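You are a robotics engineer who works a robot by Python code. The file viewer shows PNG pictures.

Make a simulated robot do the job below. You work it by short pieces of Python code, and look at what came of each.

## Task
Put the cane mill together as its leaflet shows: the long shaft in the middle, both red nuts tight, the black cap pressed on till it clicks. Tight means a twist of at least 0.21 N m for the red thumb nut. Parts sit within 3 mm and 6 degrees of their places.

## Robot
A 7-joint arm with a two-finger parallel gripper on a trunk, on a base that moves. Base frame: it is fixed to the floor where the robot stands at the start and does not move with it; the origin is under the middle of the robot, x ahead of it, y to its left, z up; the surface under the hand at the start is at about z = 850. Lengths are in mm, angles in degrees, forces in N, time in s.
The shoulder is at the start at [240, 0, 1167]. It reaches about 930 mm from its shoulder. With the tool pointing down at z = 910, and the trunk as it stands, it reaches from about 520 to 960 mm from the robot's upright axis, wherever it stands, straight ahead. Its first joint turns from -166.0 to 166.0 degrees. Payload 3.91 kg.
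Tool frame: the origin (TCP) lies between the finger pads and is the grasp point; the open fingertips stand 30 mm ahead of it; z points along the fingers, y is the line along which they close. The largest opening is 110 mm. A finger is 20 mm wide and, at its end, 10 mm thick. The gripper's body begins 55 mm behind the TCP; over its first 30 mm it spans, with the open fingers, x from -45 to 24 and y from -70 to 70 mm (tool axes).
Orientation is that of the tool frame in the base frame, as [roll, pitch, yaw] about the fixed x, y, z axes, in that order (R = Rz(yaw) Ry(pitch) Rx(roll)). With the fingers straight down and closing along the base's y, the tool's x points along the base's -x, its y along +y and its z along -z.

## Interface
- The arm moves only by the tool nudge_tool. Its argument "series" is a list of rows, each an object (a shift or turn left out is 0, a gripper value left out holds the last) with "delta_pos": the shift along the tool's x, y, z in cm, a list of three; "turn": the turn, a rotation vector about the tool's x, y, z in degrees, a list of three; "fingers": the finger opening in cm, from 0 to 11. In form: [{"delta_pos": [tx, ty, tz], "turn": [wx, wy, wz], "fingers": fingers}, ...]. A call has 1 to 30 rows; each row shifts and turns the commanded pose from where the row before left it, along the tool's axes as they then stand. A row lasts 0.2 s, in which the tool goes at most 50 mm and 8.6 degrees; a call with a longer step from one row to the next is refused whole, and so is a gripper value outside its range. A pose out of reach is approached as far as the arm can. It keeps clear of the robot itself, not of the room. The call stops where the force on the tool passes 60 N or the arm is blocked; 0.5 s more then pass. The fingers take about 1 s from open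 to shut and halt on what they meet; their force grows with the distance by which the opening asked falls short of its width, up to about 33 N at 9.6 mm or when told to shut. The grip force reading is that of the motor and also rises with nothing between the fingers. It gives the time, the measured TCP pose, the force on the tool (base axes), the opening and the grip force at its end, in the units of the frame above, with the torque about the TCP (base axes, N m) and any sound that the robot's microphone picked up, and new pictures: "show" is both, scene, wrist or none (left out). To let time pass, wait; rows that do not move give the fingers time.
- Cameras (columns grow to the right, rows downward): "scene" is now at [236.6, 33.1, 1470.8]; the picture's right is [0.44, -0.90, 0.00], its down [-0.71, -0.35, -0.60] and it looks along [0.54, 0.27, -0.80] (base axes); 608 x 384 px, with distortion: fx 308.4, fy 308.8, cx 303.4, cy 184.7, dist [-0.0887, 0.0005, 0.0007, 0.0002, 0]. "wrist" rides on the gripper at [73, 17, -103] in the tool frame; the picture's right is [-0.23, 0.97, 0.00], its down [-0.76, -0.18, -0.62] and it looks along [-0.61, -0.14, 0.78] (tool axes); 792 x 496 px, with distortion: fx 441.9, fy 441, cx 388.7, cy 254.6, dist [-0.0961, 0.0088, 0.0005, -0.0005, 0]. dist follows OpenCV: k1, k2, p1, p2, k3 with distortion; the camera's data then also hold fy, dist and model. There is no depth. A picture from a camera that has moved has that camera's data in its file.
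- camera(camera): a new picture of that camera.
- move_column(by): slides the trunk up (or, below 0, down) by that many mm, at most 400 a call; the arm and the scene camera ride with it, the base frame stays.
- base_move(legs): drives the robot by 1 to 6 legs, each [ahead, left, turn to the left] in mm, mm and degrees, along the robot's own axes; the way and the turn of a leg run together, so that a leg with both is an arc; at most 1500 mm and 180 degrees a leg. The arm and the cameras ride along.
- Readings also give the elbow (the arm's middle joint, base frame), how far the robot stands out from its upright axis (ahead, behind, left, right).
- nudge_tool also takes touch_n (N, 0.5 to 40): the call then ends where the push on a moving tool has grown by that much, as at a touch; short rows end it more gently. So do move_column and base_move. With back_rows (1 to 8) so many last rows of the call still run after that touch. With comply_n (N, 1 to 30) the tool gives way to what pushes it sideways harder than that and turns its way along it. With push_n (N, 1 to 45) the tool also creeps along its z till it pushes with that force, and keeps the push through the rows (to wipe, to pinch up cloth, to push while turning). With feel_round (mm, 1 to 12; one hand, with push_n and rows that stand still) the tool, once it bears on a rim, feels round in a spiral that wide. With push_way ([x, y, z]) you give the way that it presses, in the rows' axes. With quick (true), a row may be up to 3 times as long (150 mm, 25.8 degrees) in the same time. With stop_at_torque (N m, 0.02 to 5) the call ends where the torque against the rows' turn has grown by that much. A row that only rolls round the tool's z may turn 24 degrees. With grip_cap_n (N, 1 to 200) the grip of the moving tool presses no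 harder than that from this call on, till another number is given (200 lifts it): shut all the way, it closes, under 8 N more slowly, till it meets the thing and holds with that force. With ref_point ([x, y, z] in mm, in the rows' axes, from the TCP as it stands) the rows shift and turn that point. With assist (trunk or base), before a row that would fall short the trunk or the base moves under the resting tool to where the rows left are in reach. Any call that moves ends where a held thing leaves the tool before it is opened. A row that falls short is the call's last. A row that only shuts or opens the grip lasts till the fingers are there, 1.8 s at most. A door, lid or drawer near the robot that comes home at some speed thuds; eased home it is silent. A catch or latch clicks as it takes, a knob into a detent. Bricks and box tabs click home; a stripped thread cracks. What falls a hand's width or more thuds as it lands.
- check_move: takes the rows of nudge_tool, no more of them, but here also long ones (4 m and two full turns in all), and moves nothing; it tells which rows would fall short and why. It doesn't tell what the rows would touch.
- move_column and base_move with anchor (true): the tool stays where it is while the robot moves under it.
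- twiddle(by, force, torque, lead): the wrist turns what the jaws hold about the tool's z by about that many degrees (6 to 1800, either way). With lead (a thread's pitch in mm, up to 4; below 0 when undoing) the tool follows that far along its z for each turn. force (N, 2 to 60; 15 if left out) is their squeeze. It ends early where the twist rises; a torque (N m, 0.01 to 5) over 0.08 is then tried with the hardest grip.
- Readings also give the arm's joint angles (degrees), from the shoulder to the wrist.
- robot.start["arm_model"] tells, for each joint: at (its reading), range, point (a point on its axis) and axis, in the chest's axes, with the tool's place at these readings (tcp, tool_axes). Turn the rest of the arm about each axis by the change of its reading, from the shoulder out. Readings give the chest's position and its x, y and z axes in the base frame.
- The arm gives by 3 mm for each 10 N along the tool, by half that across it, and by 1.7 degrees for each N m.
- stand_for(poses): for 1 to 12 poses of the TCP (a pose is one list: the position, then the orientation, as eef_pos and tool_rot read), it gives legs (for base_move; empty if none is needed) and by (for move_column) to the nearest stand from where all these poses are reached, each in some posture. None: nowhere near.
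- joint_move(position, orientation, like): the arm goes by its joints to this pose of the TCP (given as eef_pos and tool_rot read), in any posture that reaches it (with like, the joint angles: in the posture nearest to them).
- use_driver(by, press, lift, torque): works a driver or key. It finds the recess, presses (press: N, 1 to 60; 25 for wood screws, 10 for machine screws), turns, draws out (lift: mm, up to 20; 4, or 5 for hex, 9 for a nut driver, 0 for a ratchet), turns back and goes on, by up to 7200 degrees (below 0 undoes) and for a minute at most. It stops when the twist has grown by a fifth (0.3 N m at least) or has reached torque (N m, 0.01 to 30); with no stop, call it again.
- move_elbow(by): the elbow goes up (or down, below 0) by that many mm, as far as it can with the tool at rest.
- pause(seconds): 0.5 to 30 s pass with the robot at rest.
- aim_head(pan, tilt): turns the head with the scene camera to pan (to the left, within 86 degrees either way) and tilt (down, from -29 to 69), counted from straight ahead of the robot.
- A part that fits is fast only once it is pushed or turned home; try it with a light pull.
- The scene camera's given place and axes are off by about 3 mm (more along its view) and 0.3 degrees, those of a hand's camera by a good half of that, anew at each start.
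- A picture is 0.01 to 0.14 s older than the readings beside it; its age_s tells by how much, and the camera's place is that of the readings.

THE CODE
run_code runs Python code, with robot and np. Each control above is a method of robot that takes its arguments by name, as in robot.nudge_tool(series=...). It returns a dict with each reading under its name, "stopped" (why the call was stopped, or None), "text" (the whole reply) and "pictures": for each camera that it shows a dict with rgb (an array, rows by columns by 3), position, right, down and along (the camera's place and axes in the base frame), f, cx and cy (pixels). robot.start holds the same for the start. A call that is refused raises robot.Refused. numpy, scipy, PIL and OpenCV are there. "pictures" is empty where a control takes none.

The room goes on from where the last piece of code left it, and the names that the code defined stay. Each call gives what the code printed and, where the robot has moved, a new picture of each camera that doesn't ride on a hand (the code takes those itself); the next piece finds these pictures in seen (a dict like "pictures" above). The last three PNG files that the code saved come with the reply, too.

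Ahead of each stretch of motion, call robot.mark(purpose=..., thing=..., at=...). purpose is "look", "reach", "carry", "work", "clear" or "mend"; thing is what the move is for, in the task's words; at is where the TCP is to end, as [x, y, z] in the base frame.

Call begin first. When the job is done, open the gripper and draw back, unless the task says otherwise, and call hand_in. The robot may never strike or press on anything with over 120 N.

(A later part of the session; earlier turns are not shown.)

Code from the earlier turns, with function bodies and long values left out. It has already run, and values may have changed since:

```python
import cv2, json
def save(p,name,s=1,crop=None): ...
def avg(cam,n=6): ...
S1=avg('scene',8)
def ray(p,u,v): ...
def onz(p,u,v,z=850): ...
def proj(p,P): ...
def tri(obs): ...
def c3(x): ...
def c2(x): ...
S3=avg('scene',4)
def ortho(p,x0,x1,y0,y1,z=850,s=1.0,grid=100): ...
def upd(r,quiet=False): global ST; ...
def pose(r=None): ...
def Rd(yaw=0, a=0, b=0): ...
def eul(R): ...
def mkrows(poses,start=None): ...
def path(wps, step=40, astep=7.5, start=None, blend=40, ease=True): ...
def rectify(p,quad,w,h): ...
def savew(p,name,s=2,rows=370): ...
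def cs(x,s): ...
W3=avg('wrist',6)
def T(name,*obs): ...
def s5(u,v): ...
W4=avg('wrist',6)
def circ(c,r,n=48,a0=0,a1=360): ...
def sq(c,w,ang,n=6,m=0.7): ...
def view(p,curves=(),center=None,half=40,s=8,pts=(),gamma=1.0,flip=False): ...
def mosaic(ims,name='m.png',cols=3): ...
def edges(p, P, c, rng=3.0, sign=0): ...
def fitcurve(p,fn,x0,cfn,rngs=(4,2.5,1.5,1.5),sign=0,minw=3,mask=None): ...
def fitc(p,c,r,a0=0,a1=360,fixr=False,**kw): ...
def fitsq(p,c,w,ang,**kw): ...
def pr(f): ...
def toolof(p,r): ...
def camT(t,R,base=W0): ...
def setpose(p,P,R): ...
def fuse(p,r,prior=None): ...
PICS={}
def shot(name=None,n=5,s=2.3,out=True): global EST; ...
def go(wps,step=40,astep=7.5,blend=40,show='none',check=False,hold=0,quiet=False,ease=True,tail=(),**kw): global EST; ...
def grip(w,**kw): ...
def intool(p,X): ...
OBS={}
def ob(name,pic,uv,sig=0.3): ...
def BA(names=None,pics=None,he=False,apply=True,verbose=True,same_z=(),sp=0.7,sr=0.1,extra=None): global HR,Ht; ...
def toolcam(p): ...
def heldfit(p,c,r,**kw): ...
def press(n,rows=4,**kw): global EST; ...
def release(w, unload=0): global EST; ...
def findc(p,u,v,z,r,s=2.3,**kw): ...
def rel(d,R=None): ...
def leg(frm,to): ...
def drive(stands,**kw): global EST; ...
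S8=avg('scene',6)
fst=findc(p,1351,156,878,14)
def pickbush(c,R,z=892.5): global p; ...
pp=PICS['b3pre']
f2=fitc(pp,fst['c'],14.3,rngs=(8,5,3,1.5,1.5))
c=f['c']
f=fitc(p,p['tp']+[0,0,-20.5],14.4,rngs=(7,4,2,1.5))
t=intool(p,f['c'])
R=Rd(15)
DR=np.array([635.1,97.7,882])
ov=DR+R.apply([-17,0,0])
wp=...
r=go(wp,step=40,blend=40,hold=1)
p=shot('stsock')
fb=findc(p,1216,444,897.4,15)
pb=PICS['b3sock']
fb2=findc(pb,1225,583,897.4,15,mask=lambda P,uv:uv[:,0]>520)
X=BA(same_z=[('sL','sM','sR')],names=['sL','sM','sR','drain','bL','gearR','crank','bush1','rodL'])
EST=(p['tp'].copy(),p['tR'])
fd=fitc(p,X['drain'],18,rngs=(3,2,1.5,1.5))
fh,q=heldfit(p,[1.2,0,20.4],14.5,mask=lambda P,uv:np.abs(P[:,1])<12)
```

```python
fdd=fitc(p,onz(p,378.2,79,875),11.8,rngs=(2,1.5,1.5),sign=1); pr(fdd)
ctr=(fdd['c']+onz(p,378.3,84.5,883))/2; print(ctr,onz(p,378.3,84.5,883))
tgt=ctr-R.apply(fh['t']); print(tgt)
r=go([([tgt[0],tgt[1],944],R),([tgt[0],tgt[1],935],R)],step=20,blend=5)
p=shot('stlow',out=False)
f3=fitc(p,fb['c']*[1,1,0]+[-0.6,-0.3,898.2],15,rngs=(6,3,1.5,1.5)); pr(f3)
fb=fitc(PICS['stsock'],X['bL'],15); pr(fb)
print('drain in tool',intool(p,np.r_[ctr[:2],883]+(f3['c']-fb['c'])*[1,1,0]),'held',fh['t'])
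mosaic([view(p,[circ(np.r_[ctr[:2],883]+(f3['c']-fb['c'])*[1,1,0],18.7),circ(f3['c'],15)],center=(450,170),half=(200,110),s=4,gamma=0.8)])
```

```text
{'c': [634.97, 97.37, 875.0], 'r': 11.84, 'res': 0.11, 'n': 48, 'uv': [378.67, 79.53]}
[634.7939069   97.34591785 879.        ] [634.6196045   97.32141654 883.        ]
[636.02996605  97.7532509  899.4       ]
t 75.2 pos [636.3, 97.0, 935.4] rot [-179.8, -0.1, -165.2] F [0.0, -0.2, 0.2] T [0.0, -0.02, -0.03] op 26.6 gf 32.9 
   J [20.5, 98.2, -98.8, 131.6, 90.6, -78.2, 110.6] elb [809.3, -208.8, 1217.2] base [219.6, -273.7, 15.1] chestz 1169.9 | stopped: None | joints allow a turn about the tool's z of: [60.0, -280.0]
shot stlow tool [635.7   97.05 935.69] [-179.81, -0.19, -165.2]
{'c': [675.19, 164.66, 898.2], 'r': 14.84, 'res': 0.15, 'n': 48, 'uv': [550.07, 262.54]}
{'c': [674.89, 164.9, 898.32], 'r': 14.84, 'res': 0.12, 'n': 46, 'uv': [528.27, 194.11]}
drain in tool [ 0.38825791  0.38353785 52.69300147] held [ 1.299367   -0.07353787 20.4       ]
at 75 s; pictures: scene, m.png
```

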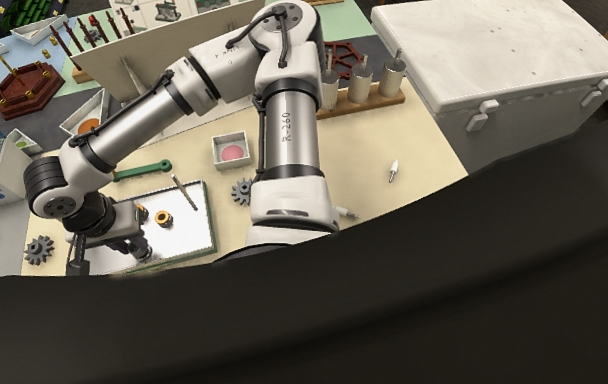

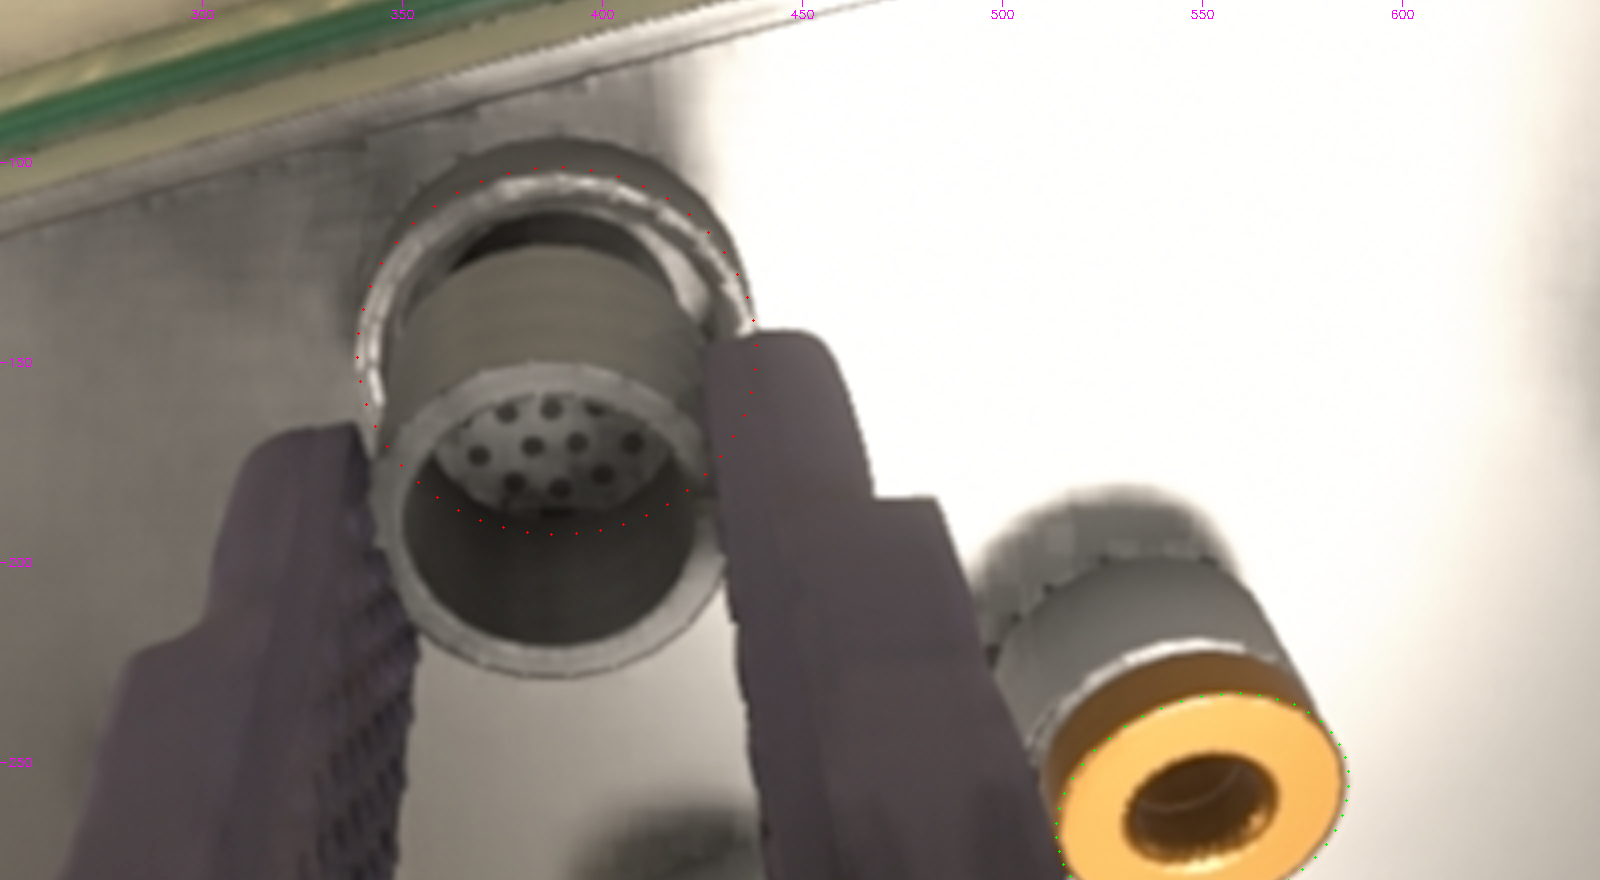

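```python
a=rel([-0.9,0.4,0])
r=go([([a[0],a[1],933],R),([a[0],a[1],911],R)],step=3,touch_n=14,ease=False,blend=0)
p=shot('stin',out=False)
f3=fitc(p,X['bL'],15,rngs=(6,3,1.5,1.5)); pr(f3)
mosaic([view(p,[circ(X['drain'],18.7),circ(f3['c'],15)],center=(450,190),half=(200,110),s=4,gamma=0.8)])
```

```text
t 77.6 pos [636.6, 97.7, 919.7] rot [179.7, 0.0, -165.3] F [0.0, 0.0, 0.1] T [0.01, 0.0, 0.02] op 26.6 gf 33.3 
   J [20.3, 97.2, -101.2, 131.3, 88.0, -76.6, 110.7] elb [811.6, -207.5, 1204.8] base [219.6, -273.7, 15.1] chestz 1169.9 | stopped: stopped in row 9: the force on the tool changed by as much as was asked; the commanded pose now lies on the row's line, as far along as the tool got | joints allow a turn about the tool's z of: [60.0, -280.0] stopped in row 9: the force on the tool changed by as much as was asked; the commanded pose now lies on the row's line, as far along as the tool got
shot stin tool [636.58  98.1  920.21] [179.71, -0.02, -165.22]
{'c': [674.85, 165.24, 898.32], 'r': 14.69, 'res': 0.25, 'n': 30, 'uv': [560.1, 284.79]}
at 78 s; pictures: scene, m.png
```

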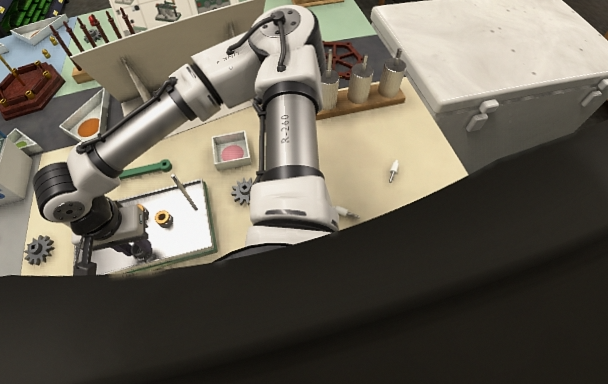

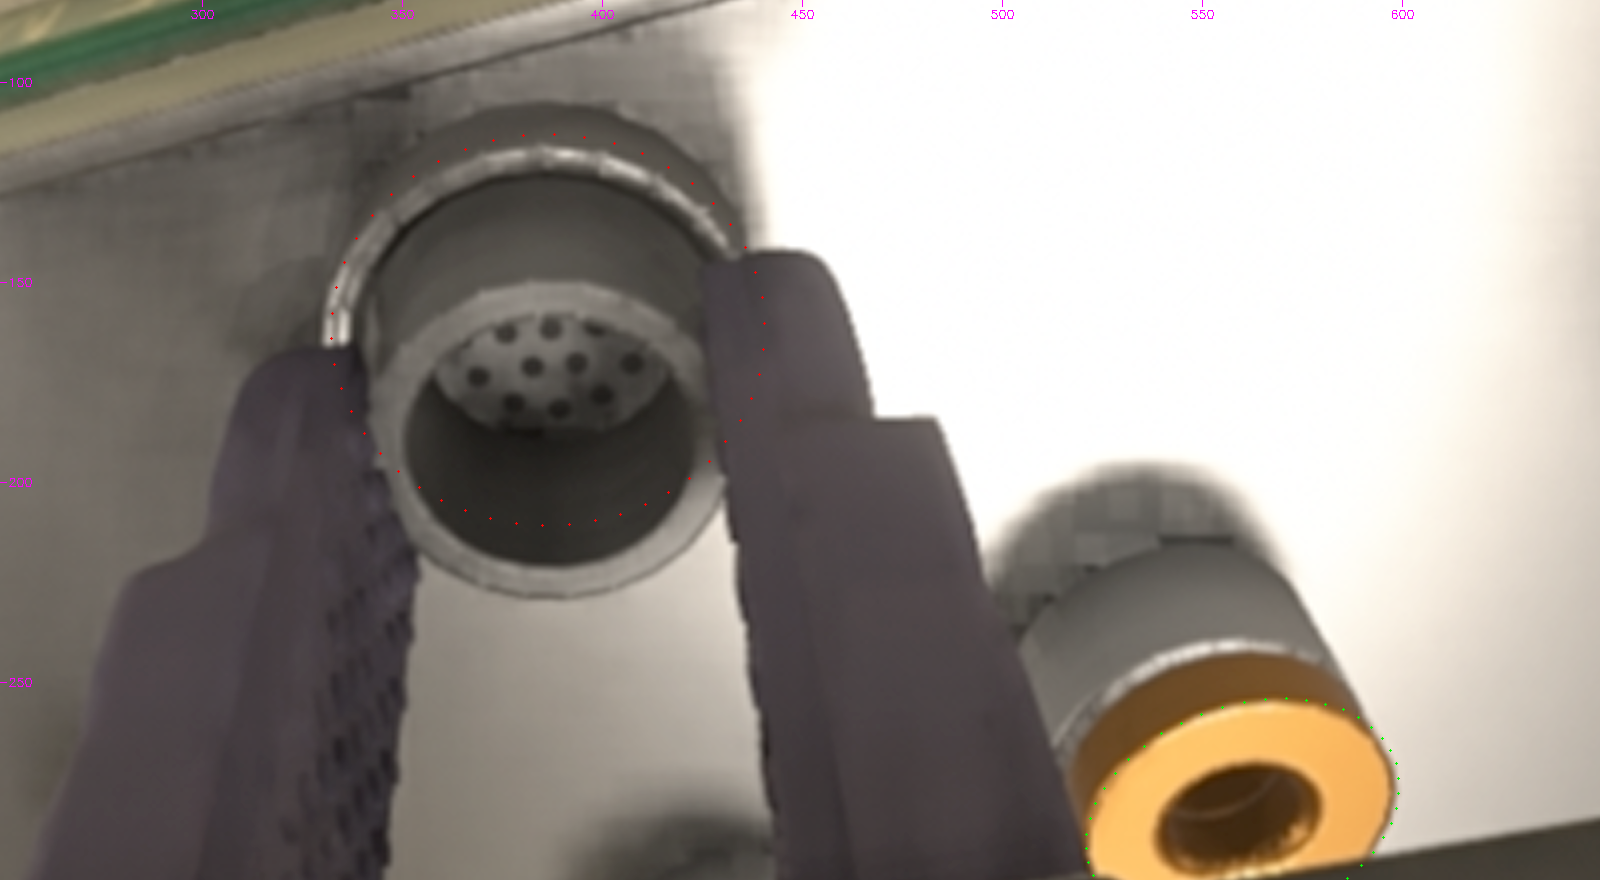

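```python
robot.mark(purpose='clear',thing='strainer',at=[636,98,1065])
r=release(46)
S9=avg('scene',6)
mosaic([view(S9,center=(362,75),half=(55,45),s=8),view(S1,center=(443,235),half=(55,45),s=8),view(S3,center=(315,135),half=(55,45),s=8),view(S8,center=(362,75),half=(55,45),s=8)],cols=2)
```

```text
t 78.4 pos [636.9, 97.7, 921.8] rot [179.7, 0.0, -165.3] F [1.4, -0.1, -0.3] T [0.0, 0.0, 0.01] op 46.4 gf 0.1 
   J [20.3, 97.3, -101.0, 131.3, 88.2, -76.7, 110.7] elb [810.5, -206.9, 1208.6] base [219.6, -273.7, 15.1] chestz 1170.1 | stopped: None | mean force: [-0.2, -0.25, -0.37] joints allow a turn about the tool's z of: [60.0, -280.0]
at 78 s; pictures: scene, m.png
```

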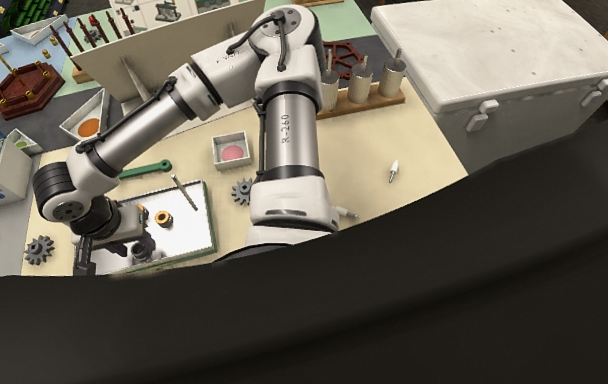

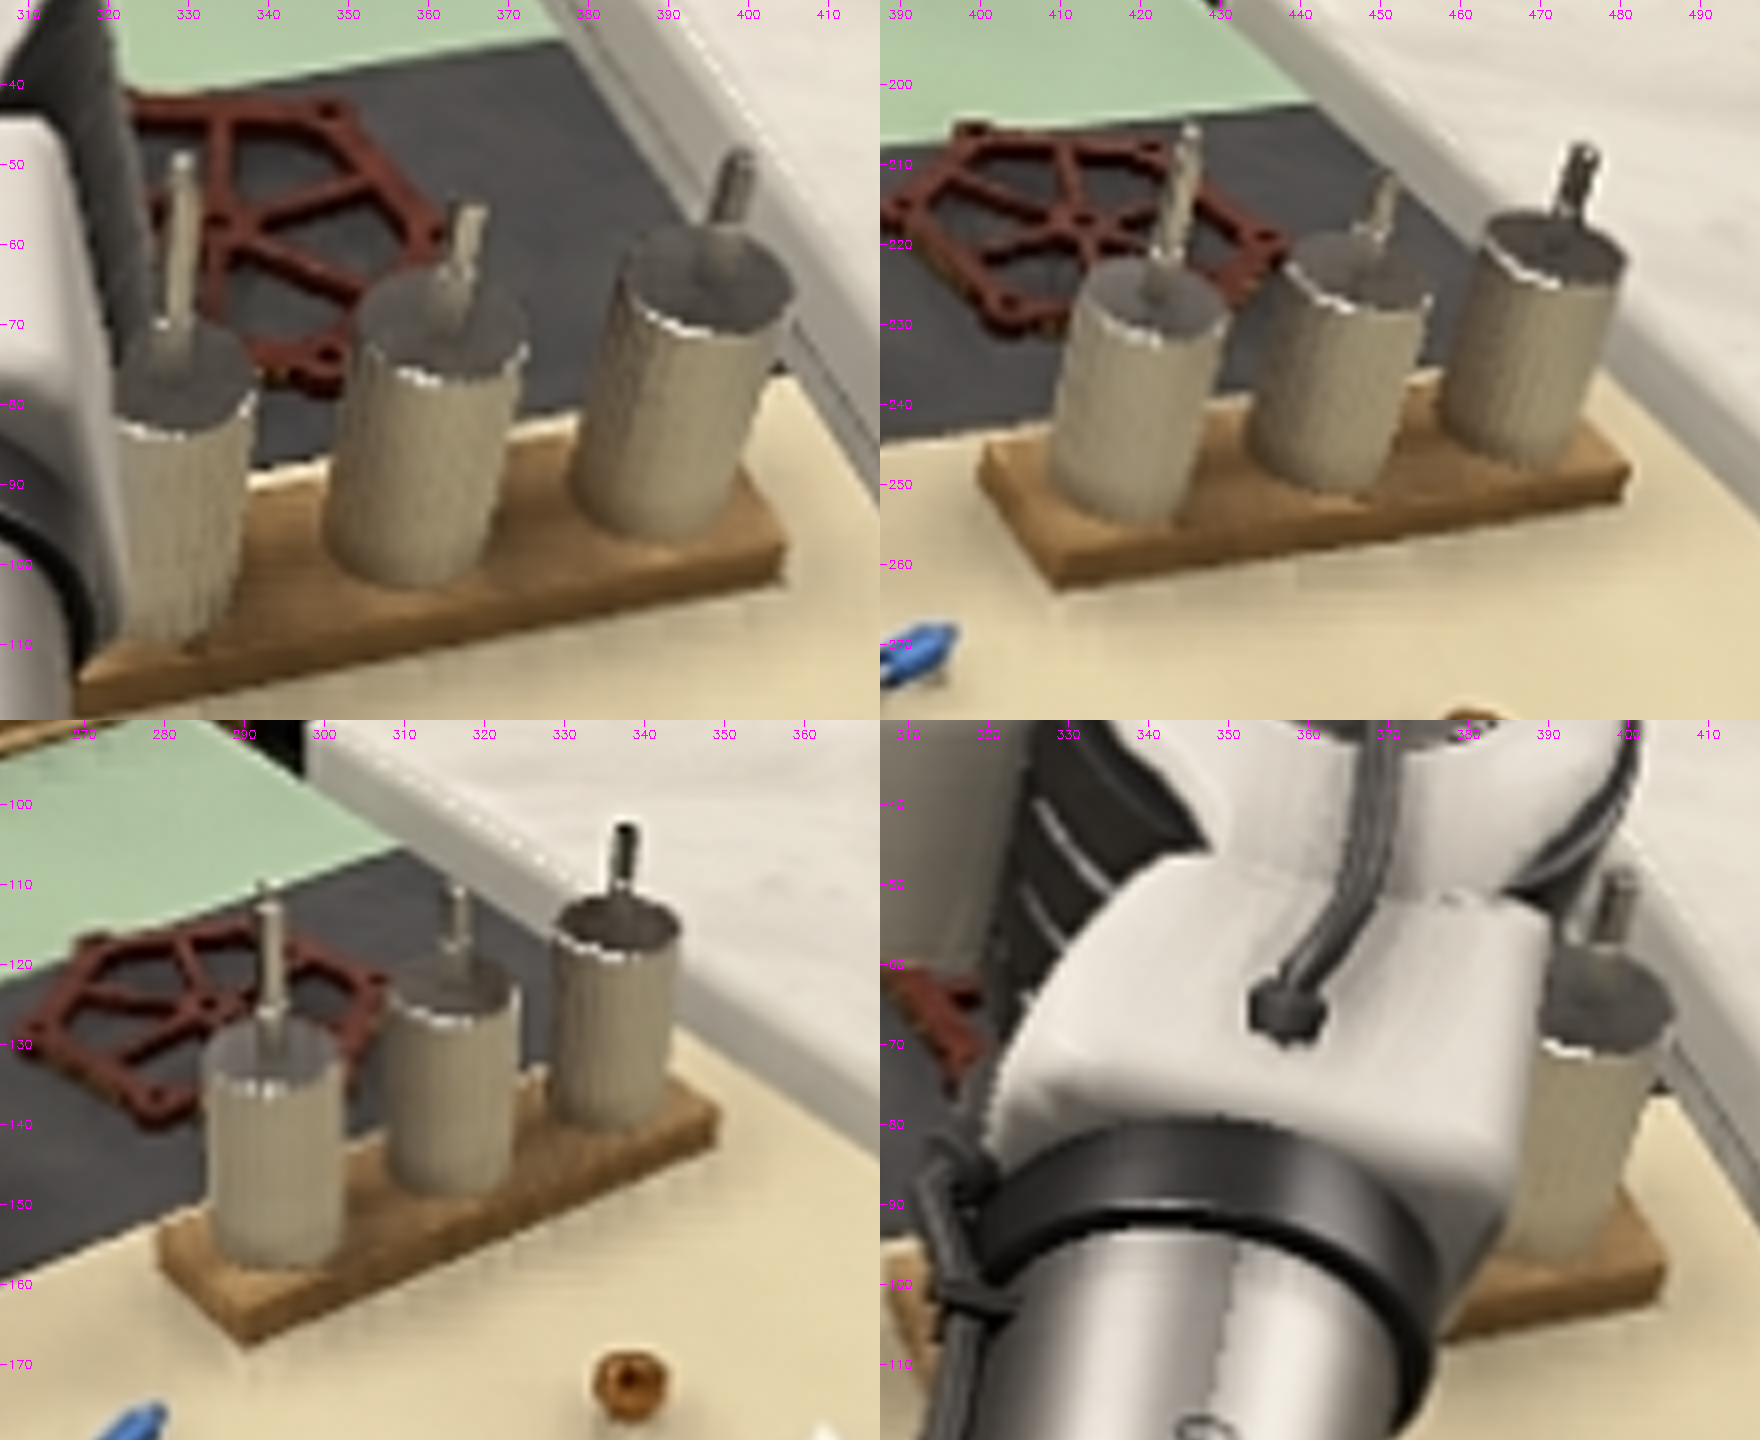

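```python
T('tip1',(S9,329.4,49.3,1),(S1,426.5,205.6,1),(S3,293.3,110,1))
T('tip2',(S9,365.8,55.3,1),(S1,451.2,211.3,1),(S3,316.8,110.6,1))
T('tip3',(S9,398.8,49,1),(S1,475.5,208.2,1),(S3,337.7,103.2,1))
T('top1',(S9,328.2,76.8,1),(S1,421.5,226.8,1),(S3,293.5,131,1))
T('top2',(S9,361.7,69.5,1),(S1,447,223.5,1),(S3,316,122.8,1))
T('top3',(S9,394.8,64.5,1),(S1,472,220.5,1),(S3,336.8,115,1))
T('rackc',(S9,404.7,97.3,1),(S1,481.3,248,1),(S3,349.3,138.3,1))
print(onz(PICS['stover'],cs(100,2.3),cs(718,2.3),850),onz(PICS['stover'],cs(942,2.3),cs(740,2.3),850))
T('rackc',(PICS['stover'],63,768,2.3),(PICS['b3over'],376,731,2.3))
```

```text
tip1 [1048.1 -286.3 1034.5] [[0.0, -0.3], [0.4, 0.4], [-0.4, -0.1]]
tip2 [1073.6 -375.  1002.3] [[-0.3, -0.9], [0.4, 0.5], [-0.1, 0.1]]
tip3 [1093.8 -457.4 1005.4] [[0.0, -0.2], [0.3, 0.3], [-0.3, -0.1]]
top1 [1053.2 -287.9  955. ] [[-0.5, -1.1], [0.5, 0.4], [-0.1, 0.4]]
top2 [1076.7 -373.5  956.1] [[0.0, -0.2], [0.4, 0.2], [-0.4, 0.0]]
top3 [1094.5 -458.6  959.5] [[-0.1, -0.4], [0.3, 0.1], [-0.1, 0.2]]
rackc [1072.2 -505.   868.5] [[-0.0, -0.1], [0.1, 0.1], [-0.1, 0.0]]
[1074.93485667 -510.51313304  850.        ] [1005.71387384 -258.88677328  850.        ]
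rackc [1072.5 -508.7  872.1] [[-0.1, -0.2], [0.1, 0.2]]
at 78 s; pictures: none, as the robot has not moved
```

```python
robot.mark(purpose='reach',thing='roller with the long shaft',at=[1051,-287,1015])
wp=[([637,98,1065],None),([900,-200,1100],Rd(15),40),([1035,-292,1092],Rd(15),40)]
go(wp,check=True)
r=go(wp,step=45,blend=50,hold=1)
p=shot('r1over')
```

```text
every row is in reach
t 82.3 pos [1036.5, -289.2, 1095.3] rot [180.0, 0.0, -164.7] F [-0.4, -0.4, -0.5] T [-0.01, 0.02, 0.02] op 40.7 gf 0.0 
   J [62.4, 99.5, -81.6, 77.9, 97.6, -100.1, 16.5] elb [715.7, -445.2, 1230.3] base [219.6, -273.7, 15.1] chestz 1167.9 | stopped: None | joints allow a turn about the tool's z of: [160.0, -180.0]
shot r1over tool [1036.34 -289.39 1095.45] [179.91, 0.03, -164.71]
at 82 s; pictures: scene, w.png
```

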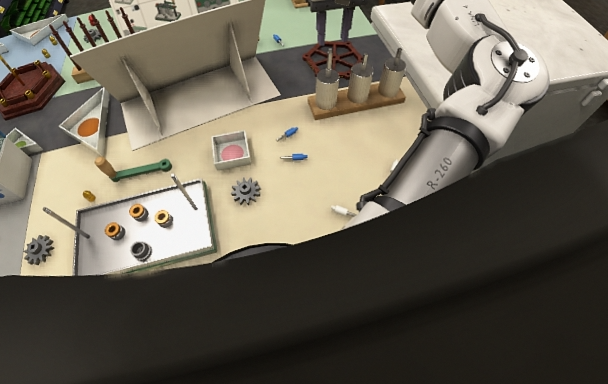

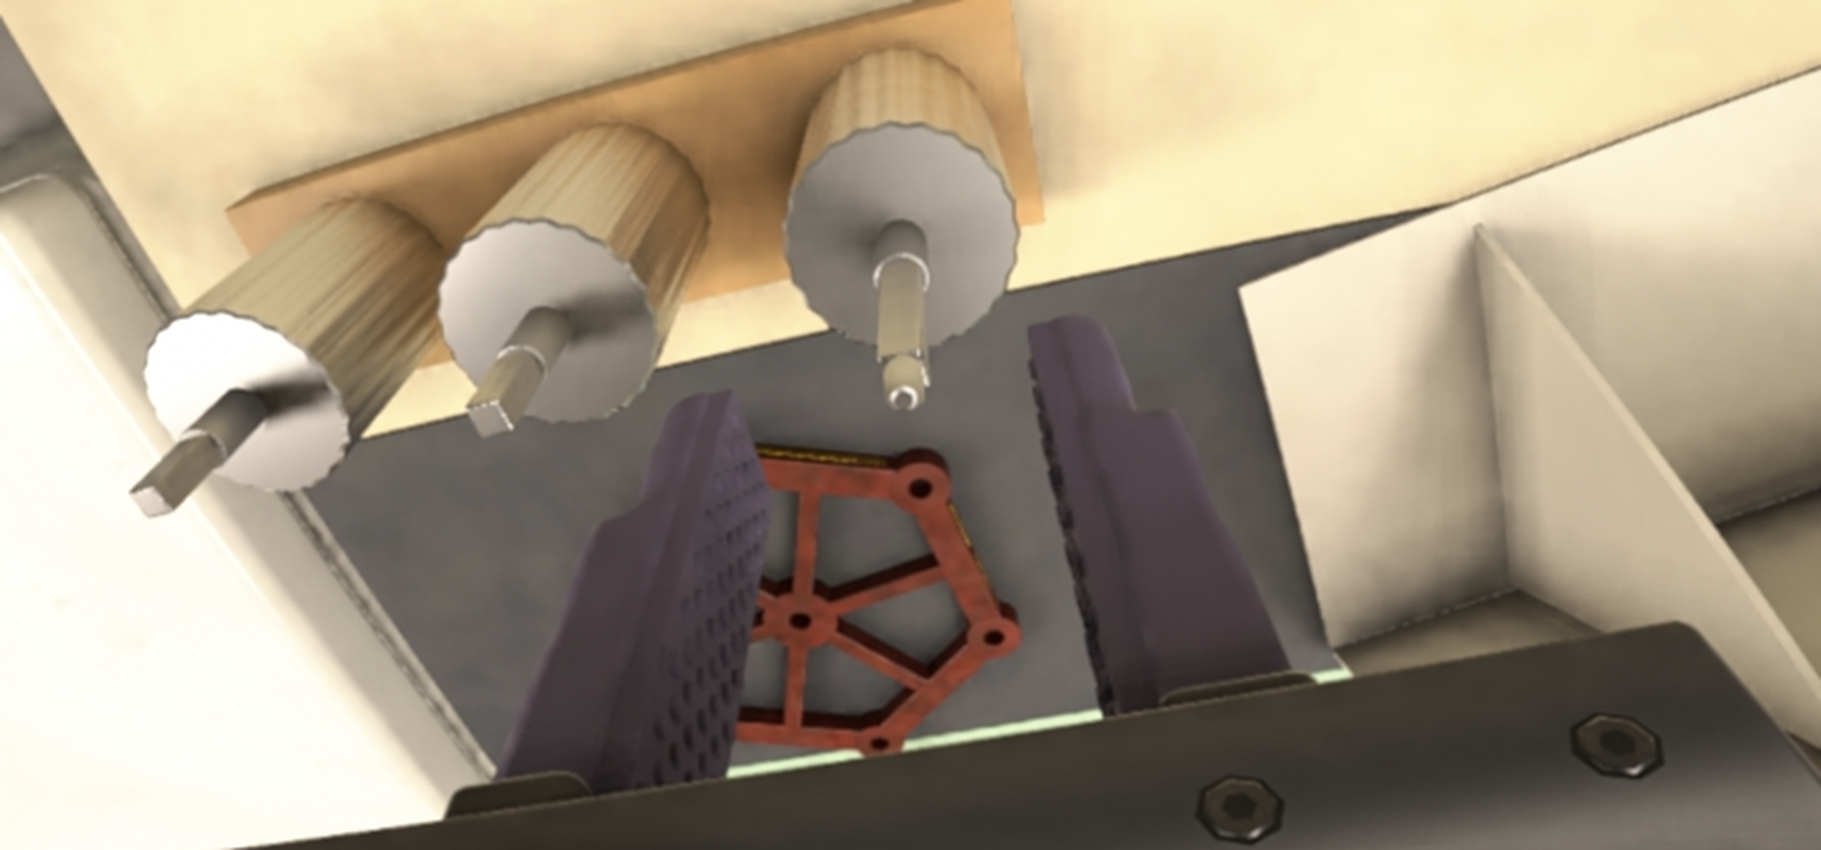

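```python
ims=[];RL={}
for n,(u,v) in dict(r1=(903,236),r2=(549,322),r3=(247,402)).items():
    f=findc(p,u,v,957,27,rngs=(5,3,2.5)); RL[n]=f
    c=f['c']
    ims.append(view(p,[circ(c,f['r']),circ([c[0],c[1],870],f['r']),circ([c[0],c[1],981],6,24),np.array([[c[0],c[1],z] for z in (1004,1020,1034)])],center=f['uv']+[-5,10],half=(65,85),s=4.6))
mosaic(ims)
c=RL['r2']['c']
mosaic([view(p,[],center=(392,150),half=(30,40),s=10),view(p,[],center=(220,170),half=(30,40),s=10),view(p,[],center=(78,205),half=(30,40),s=10)],'m2.png')
```

```text
{'c': [1049.25, -286.87, 957.0], 'r': 27.76, 'res': 0.63, 'n': 44, 'uv': [391.47, 105.39]}
{'c': [1074.07, -375.49, 957.0], 'r': 27.64, 'res': 0.66, 'n': 46, 'uv': [238.12, 142.82]}
{'c': [1098.07, -464.61, 957.0], 'r': 27.59, 'res': 0.52, 'n': 44, 'uv': [106.32, 176.67]}
at 82 s; pictures: m.png, m2.png
```

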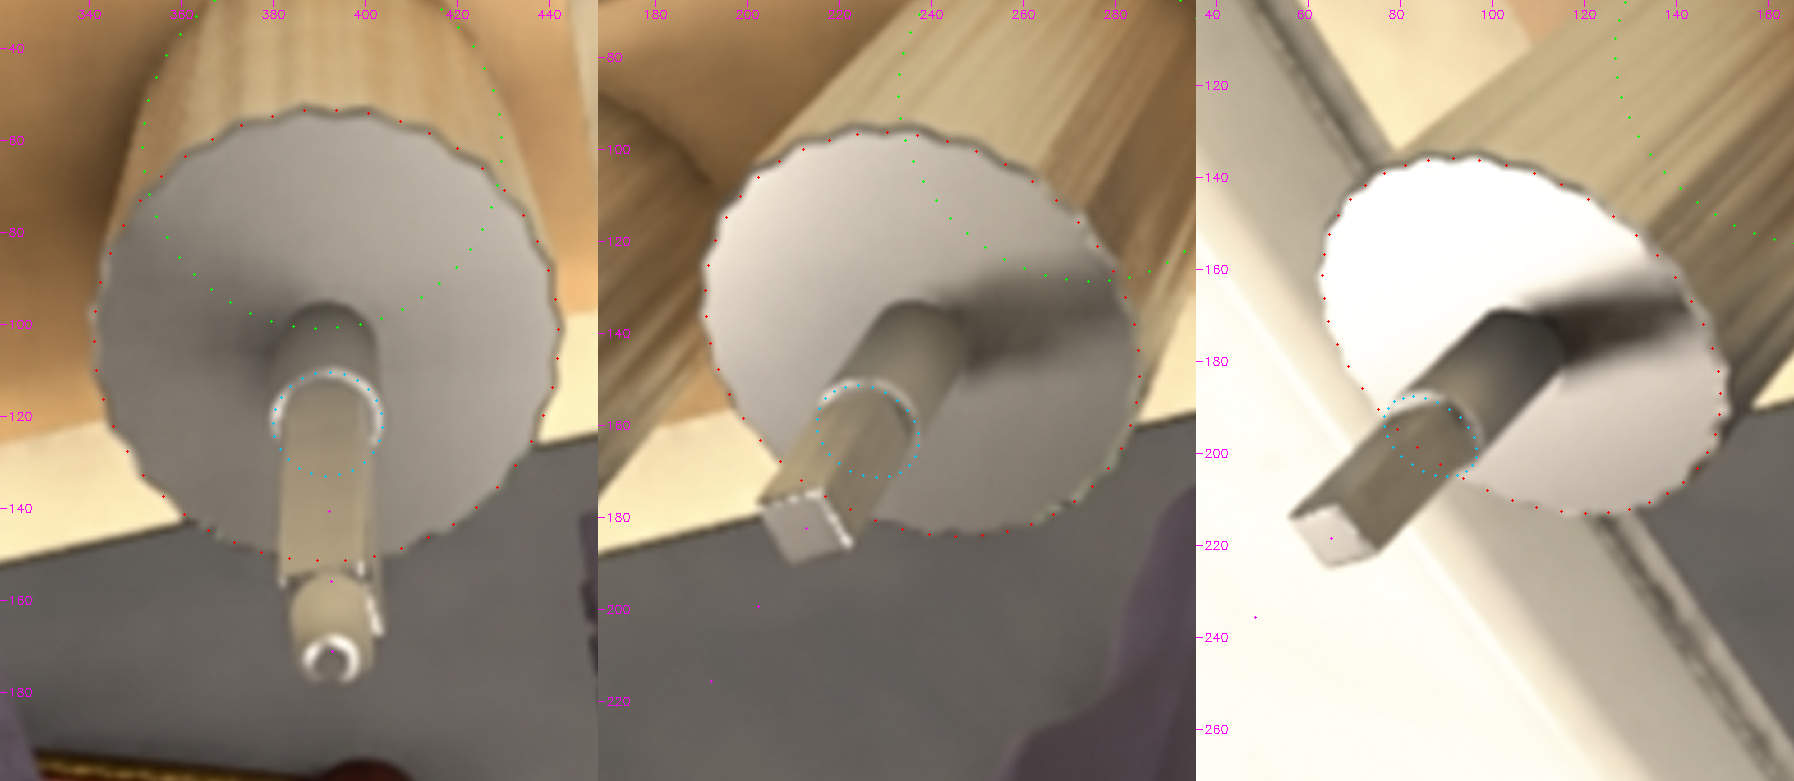

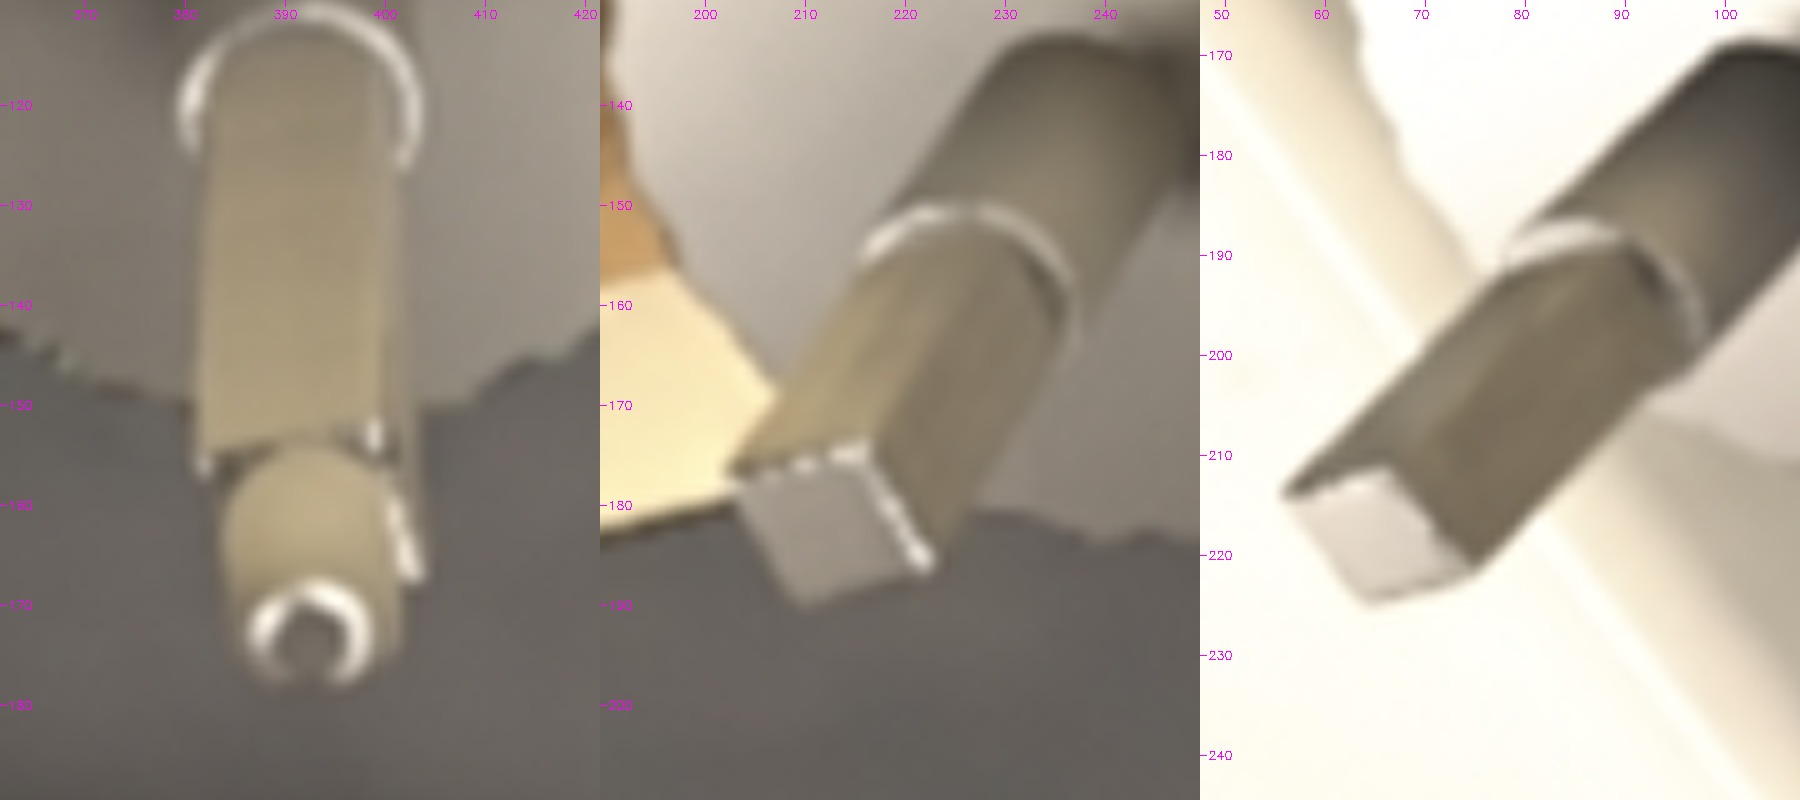

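```python
def sqang(p,uvs,z):
    Q=np.array([onz(p,u,v,z) for u,v in uvs]); d=np.diff(Q,axis=0); a=np.degrees(np.arctan2(d[:,1],d[:,0])); print(Q.mean(0).round(1),np.linalg.norm(d,axis=1).round(1),((a+45)%90-45).round(1))
sqang(p,[(381,155),(399.5,151.5),(404,167.5)],1023)
sqang(p,[(202,176.5),(216.2,173.5),(223,186.5),(210,190),(202,176.5)],1004)
sqang(p,[(55.8,214),(66.3,211),(75,221.8),(64,225),(55.8,214)],1004)
def topview(p,c,half=42,s=9,**k): return ortho(p,c[0]-half,c[0]+half,c[1]-half,c[1]+half,z=c[2],s=s,grid=0)
gR=X['gearR']; gL=tri([(PICS[k],*OBS['gearL'][k][0]) for k in OBS['gearL']])[0]
ims=[]
for pp,g in ((W3,gR),(W4,gR),(PICS['b2over2'],gL)):
    f=fitc(pp,g,13.2,rngs=(6,4,2,1.5)); pr(f); g=f['c']
    a=topview(pp,[g[0],g[1],862],s=7); b=topview(pp,g,s=7); ims+=[a,b]
    for im in (a,b): cv2.circle(im,(42*7,42*7),35*7,(255,0,0),1); cv2.circle(im,(42*7,42*7),2,(255,0,0),1)
mosaic([ims[i] for i in (0,2,4,1,3,5)])
```

```text
[1048.7 -285.9 1023. ] [8.  7.9] [13.9 17.4]
[1073.  -376.4 1004. ] [7.8 7.6 7.5 8.1] [13.6 15.7 17.2 17.9]
[1097.2 -465.2 1004. ] [7.5 7.4 8.  7.5] [16.2 17.8 17.  14. ]
{'c': [787.14, -97.04, 876.64], 'r': 13.01, 'res': 0.24, 'n': 45, 'uv': [148.29, 188.61]}
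{'c': [786.4, -97.48, 876.64], 'r': 13.0, 'res': 0.36, 'n': 45, 'uv': [69.03, 174.3]}
{'c': [638.44, 357.17, 876.16], 'r': 12.82, 'res': 0.3, 'n': 46, 'uv': [187.76, 247.46]}
at 82 s; pictures: m.png
```

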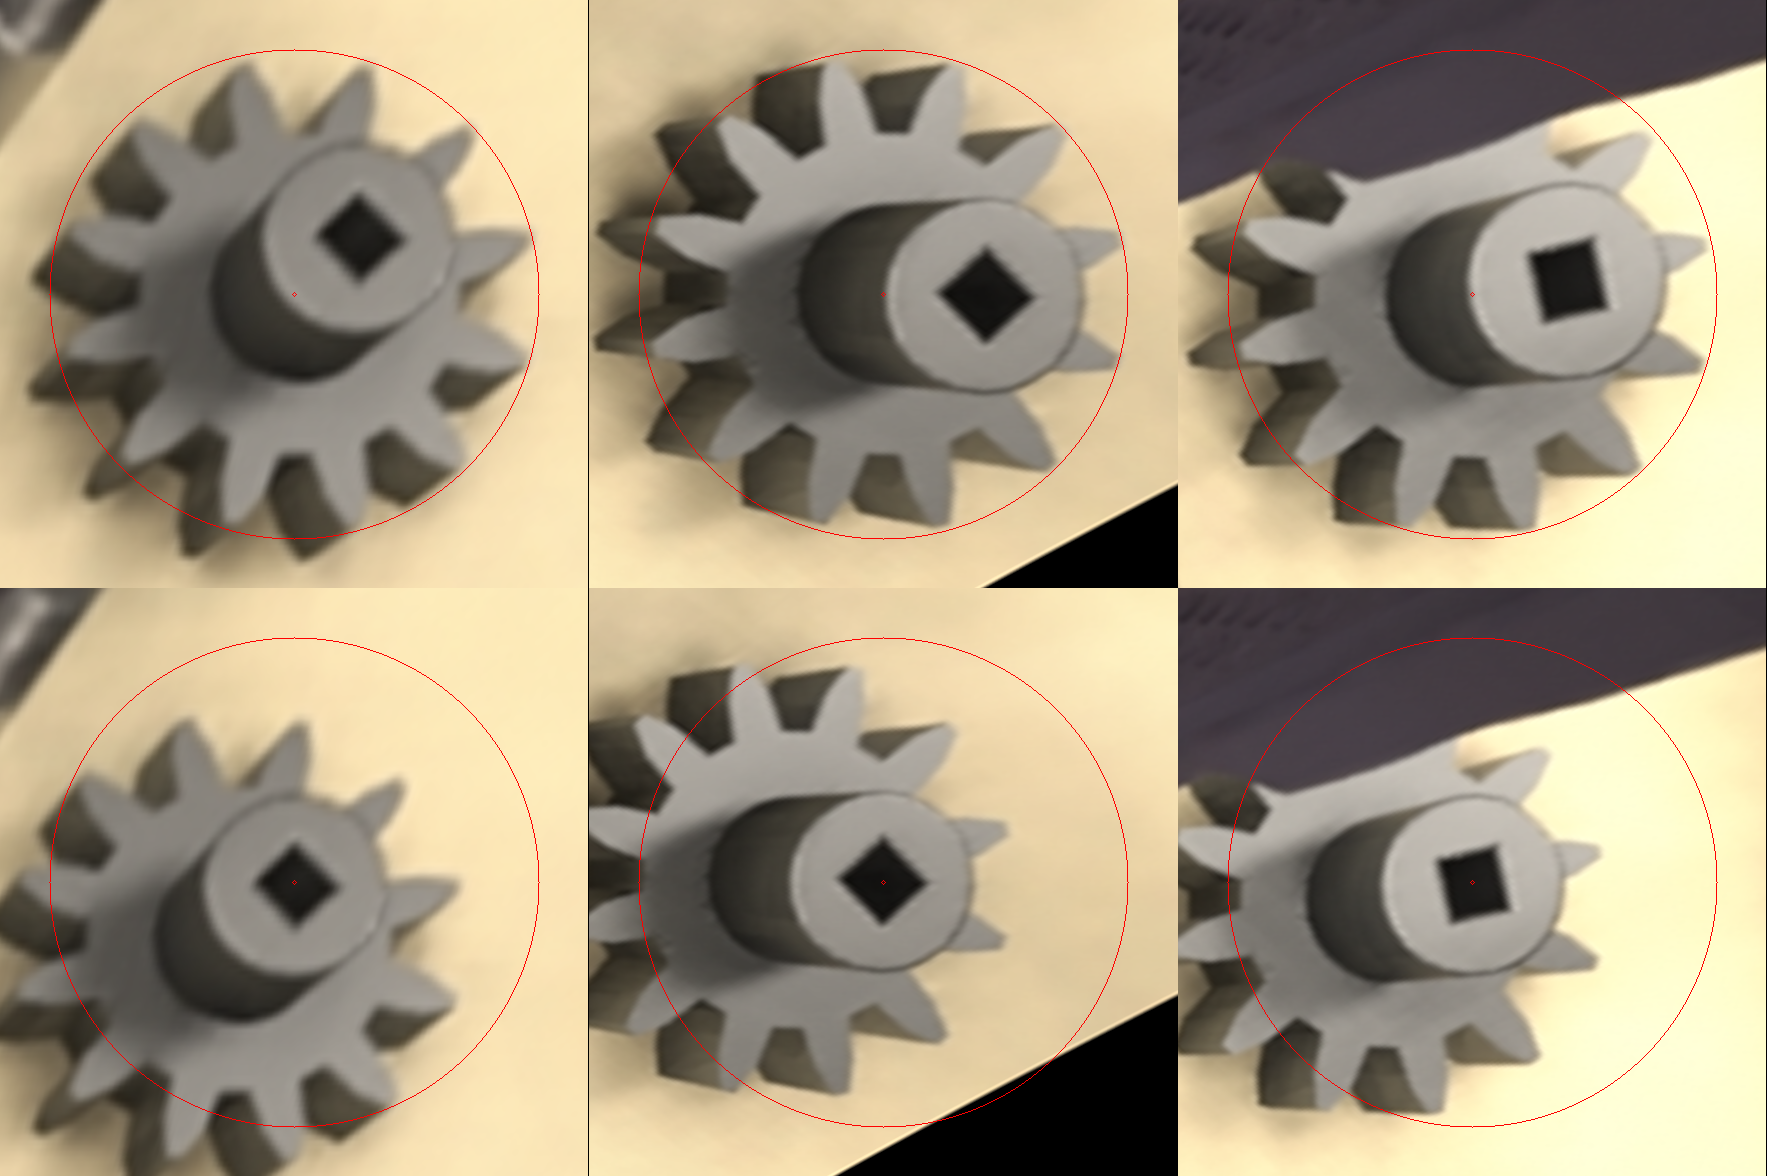

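```python
c=RL['r1']['c']+[-0.4,0,0]; R=Rd(15.8)
r=go([([c[0],c[1],1070],R,30),([c[0],c[1],1015],R,30)],step=25,blend=10)
p=shot('r1pre',out=False); f=fitc(p,[c[0],c[1],957.5],27.7,rngs=(6,4,2.5),mask=lambda P,uv:(uv[:,1]<150)|(np.abs(uv[:,0]-390)<30)); pr(f); t=intool(p,f['c']); print(t)
mosaic([view(p,[circ(f['c'],f['r']),circ([*f['c'][:2],870],f['r']),sq([*f['c'][:2],1023],8,15.8)],center=(390,170),half=(130,165),s=3)])
```

```text
t 83.8 pos [1050.0, -287.1, 1013.0] rot [-179.9, 0.1, -164.2] F [-0.8, 0.6, -0.1] T [0.02, -0.02, 0.03] op 30.7 gf 0.0 
   J [61.6, 92.9, -86.3, 78.1, 92.0, -94.2, 15.9] elb [725.5, -445.5, 1192.0] base [219.6, -273.7, 15.1] chestz 1170.0 | stopped: None | joints allow a turn about the tool's z of: [150.0, -180.0]
shot r1pre tool [1049.4  -287.43 1013.61] [-179.91, 0.05, -164.23]
{'c': [1050.24, -286.86, 957.5], 'r': 27.99, 'res': 0.5, 'n': 22, 'uv': [389.61, 149.36]}
[-0.90923558  0.40618702 56.10823336]
at 84 s; pictures: scene, m.png
```

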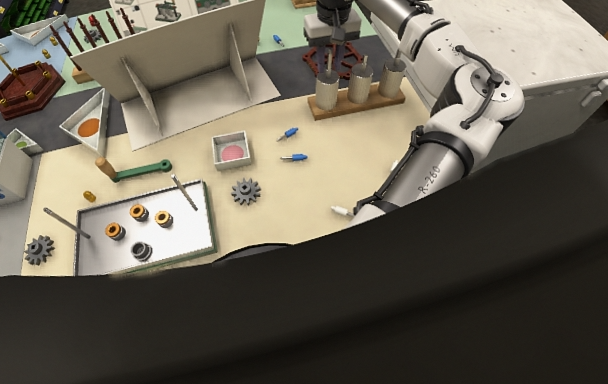

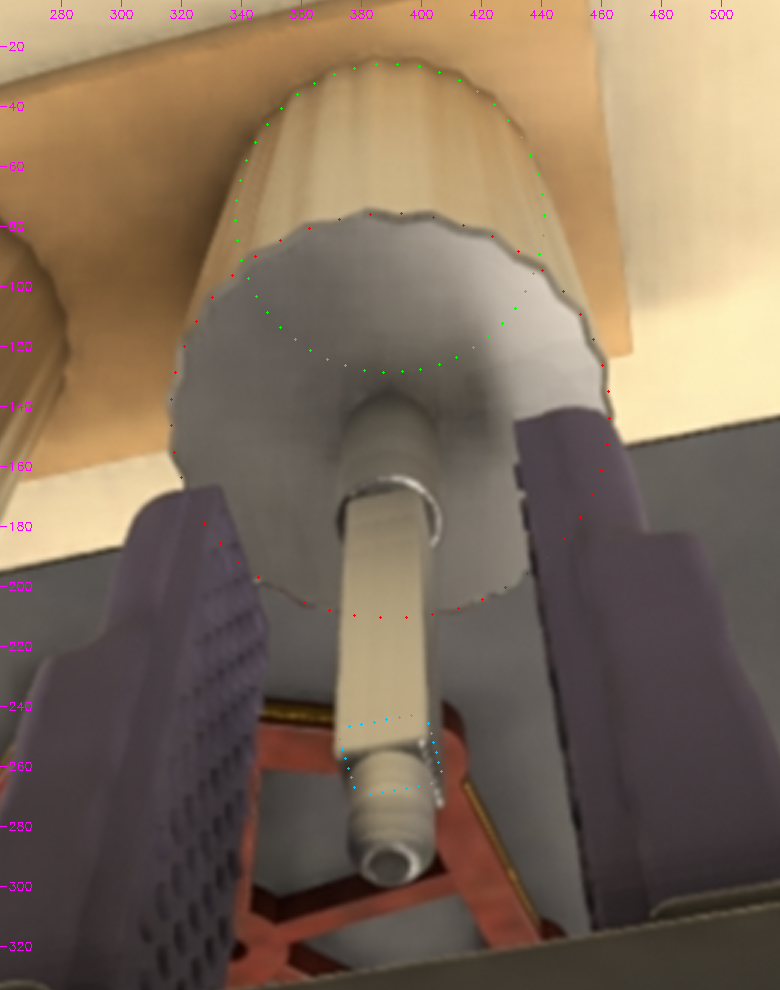

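```python
r=go([(rel([-0.5,0.3,-1.2]),None,20)]); r=grip(0); assert r['opening']<9
robot.mark(purpose='carry',thing='roller with the long shaft',at=[718,123,1043])
a=EST[0]
r=go([([a[0],a[1],1050],None)],step=15,hold=2)
p=shot('r1up',out=False)
fh,q=heldfit(p,[-0.4,0,57.3],27.9,rngs=(5,3,2.5),mask=lambda P,uv:(uv[:,1]<140)); pr(fh)
fb,q=heldfit(p,[-0.4,0,57.3+88],27.9,a0=180-70,a1=180+70,fixr=True,rngs=(5,3,2.5)); pr(fb)
mosaic([view(q,[circ(fh['c'],fh['r']),circ(fb['c'],fb['r'])],center=(390,170),half=(130,165),s=3)])
```

```text
t 84.7 pos [1049.8, -286.7, 1015.4] rot [-179.9, 0.1, -164.2] F [0.4, 0.0, 0.5] T [0.0, 0.05, 0.0] op 20.6 gf 0.1 
   J [61.4, 93.0, -86.2, 77.9, 92.0, -94.3, 16.0] elb [728.8, -445.1, 1192.4] base [219.6, -273.7, 15.1] chestz 1170.0 | stopped: None | joints allow a turn about the tool's z of: [150.0, -180.0]
t 85.3 pos [1049.8, -286.8, 1015.6] rot [-180.0, 0.1, -164.2] F [-0.3, -0.9, 0.0] T [0.05, 0.07, -0.02] op 8.1 gf 33.5 
   J [61.4, 93.0, -86.1, 77.9, 92.1, -94.3, 15.9] elb [725.5, -444.5, 1193.3] base [219.6, -273.7, 15.1] chestz 1170.0 | stopped: None | mean force: [-0.19, -0.21, -0.42] joints allow a turn about the tool's z of: [150.0, -180.0]
t 86.6 pos [1049.1, -284.6, 1049.3] rot [-180.0, 0.1, -164.1] F [-0.3, 0.4, -7.5] T [-0.02, -0.02, -0.01] op 8.1 gf 32.9 
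   J [61.0, 95.9, -84.5, 77.0, 94.5, -96.6, 15.7] elb [726.8, -443.0, 1209.8] base [219.6, -273.7, 15.1] chestz 1169.7 | stopped: None | mean force: [-0.18, -0.54, -8.16] joints allow a turn about the tool's z of: [160.0, -180.0]
shot r1up tool [1049.9  -285.69 1049.21] [-179.99, 0.01, -164.16]
{'c': [0.16, -0.6, -57.3], 'r': 28.34, 'res': 0.36, 'n': 22, 'uv': [386.61, 146.84], 't': [-0.16, -0.6, 57.3]}
{'c': [-1.41, -0.41, -145.3], 'r': 27.9, 'res': 0.48, 'n': 46, 'uv': [386.84, 75.73], 't': [1.41, -0.41, 145.3]}
at 87 s; pictures: scene, m.png
```

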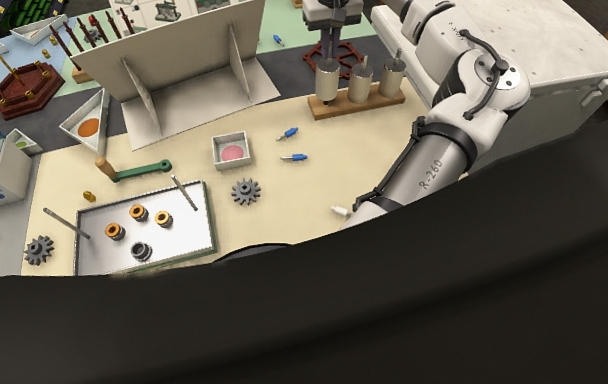

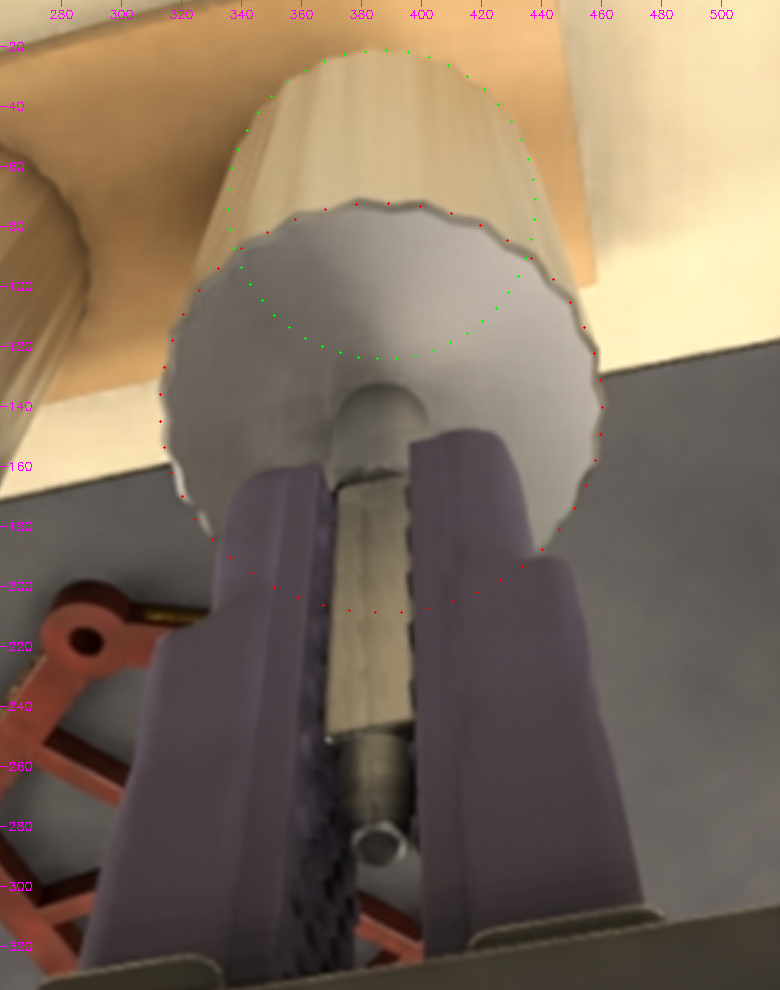

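```python
R=Rd(16.3); bM=np.array([718.6,123.6,898.2]); ov=bM+R.apply([-50,0,0])
wp=[([1045,-283,1088],R),([890,-120,1092],R),([835,90,1092],R),([ov[0],ov[1],1088],R)]
go(wp,check=True)
r=go(wp,step=32,blend=70,hold=2)
p=shot('r1sock')
```

```text
every row is in reach
t 91.0 pos [766.4, 137.6, 1085.6] rot [-179.7, 0.0, -163.7] F [0.0, -0.5, -8.5] T [0.04, -0.02, 0.01] op 8.1 gf 32.8 
   J [22.7, 105.4, -83.0, 107.3, 106.7, -92.1, 84.5] elb [800.8, -217.7, 1270.0] base [219.6, -273.7, 15.1] chestz 1169.7 | stopped: None | mean force: [-0.35, 0.38, -9.15] joints allow a turn about the tool's z of: [90.0, -260.0]
shot r1sock tool [ 766.3   137.8  1086.61] [-179.74, -0.06, -163.69]
at 91 s; pictures: scene, w.png
```

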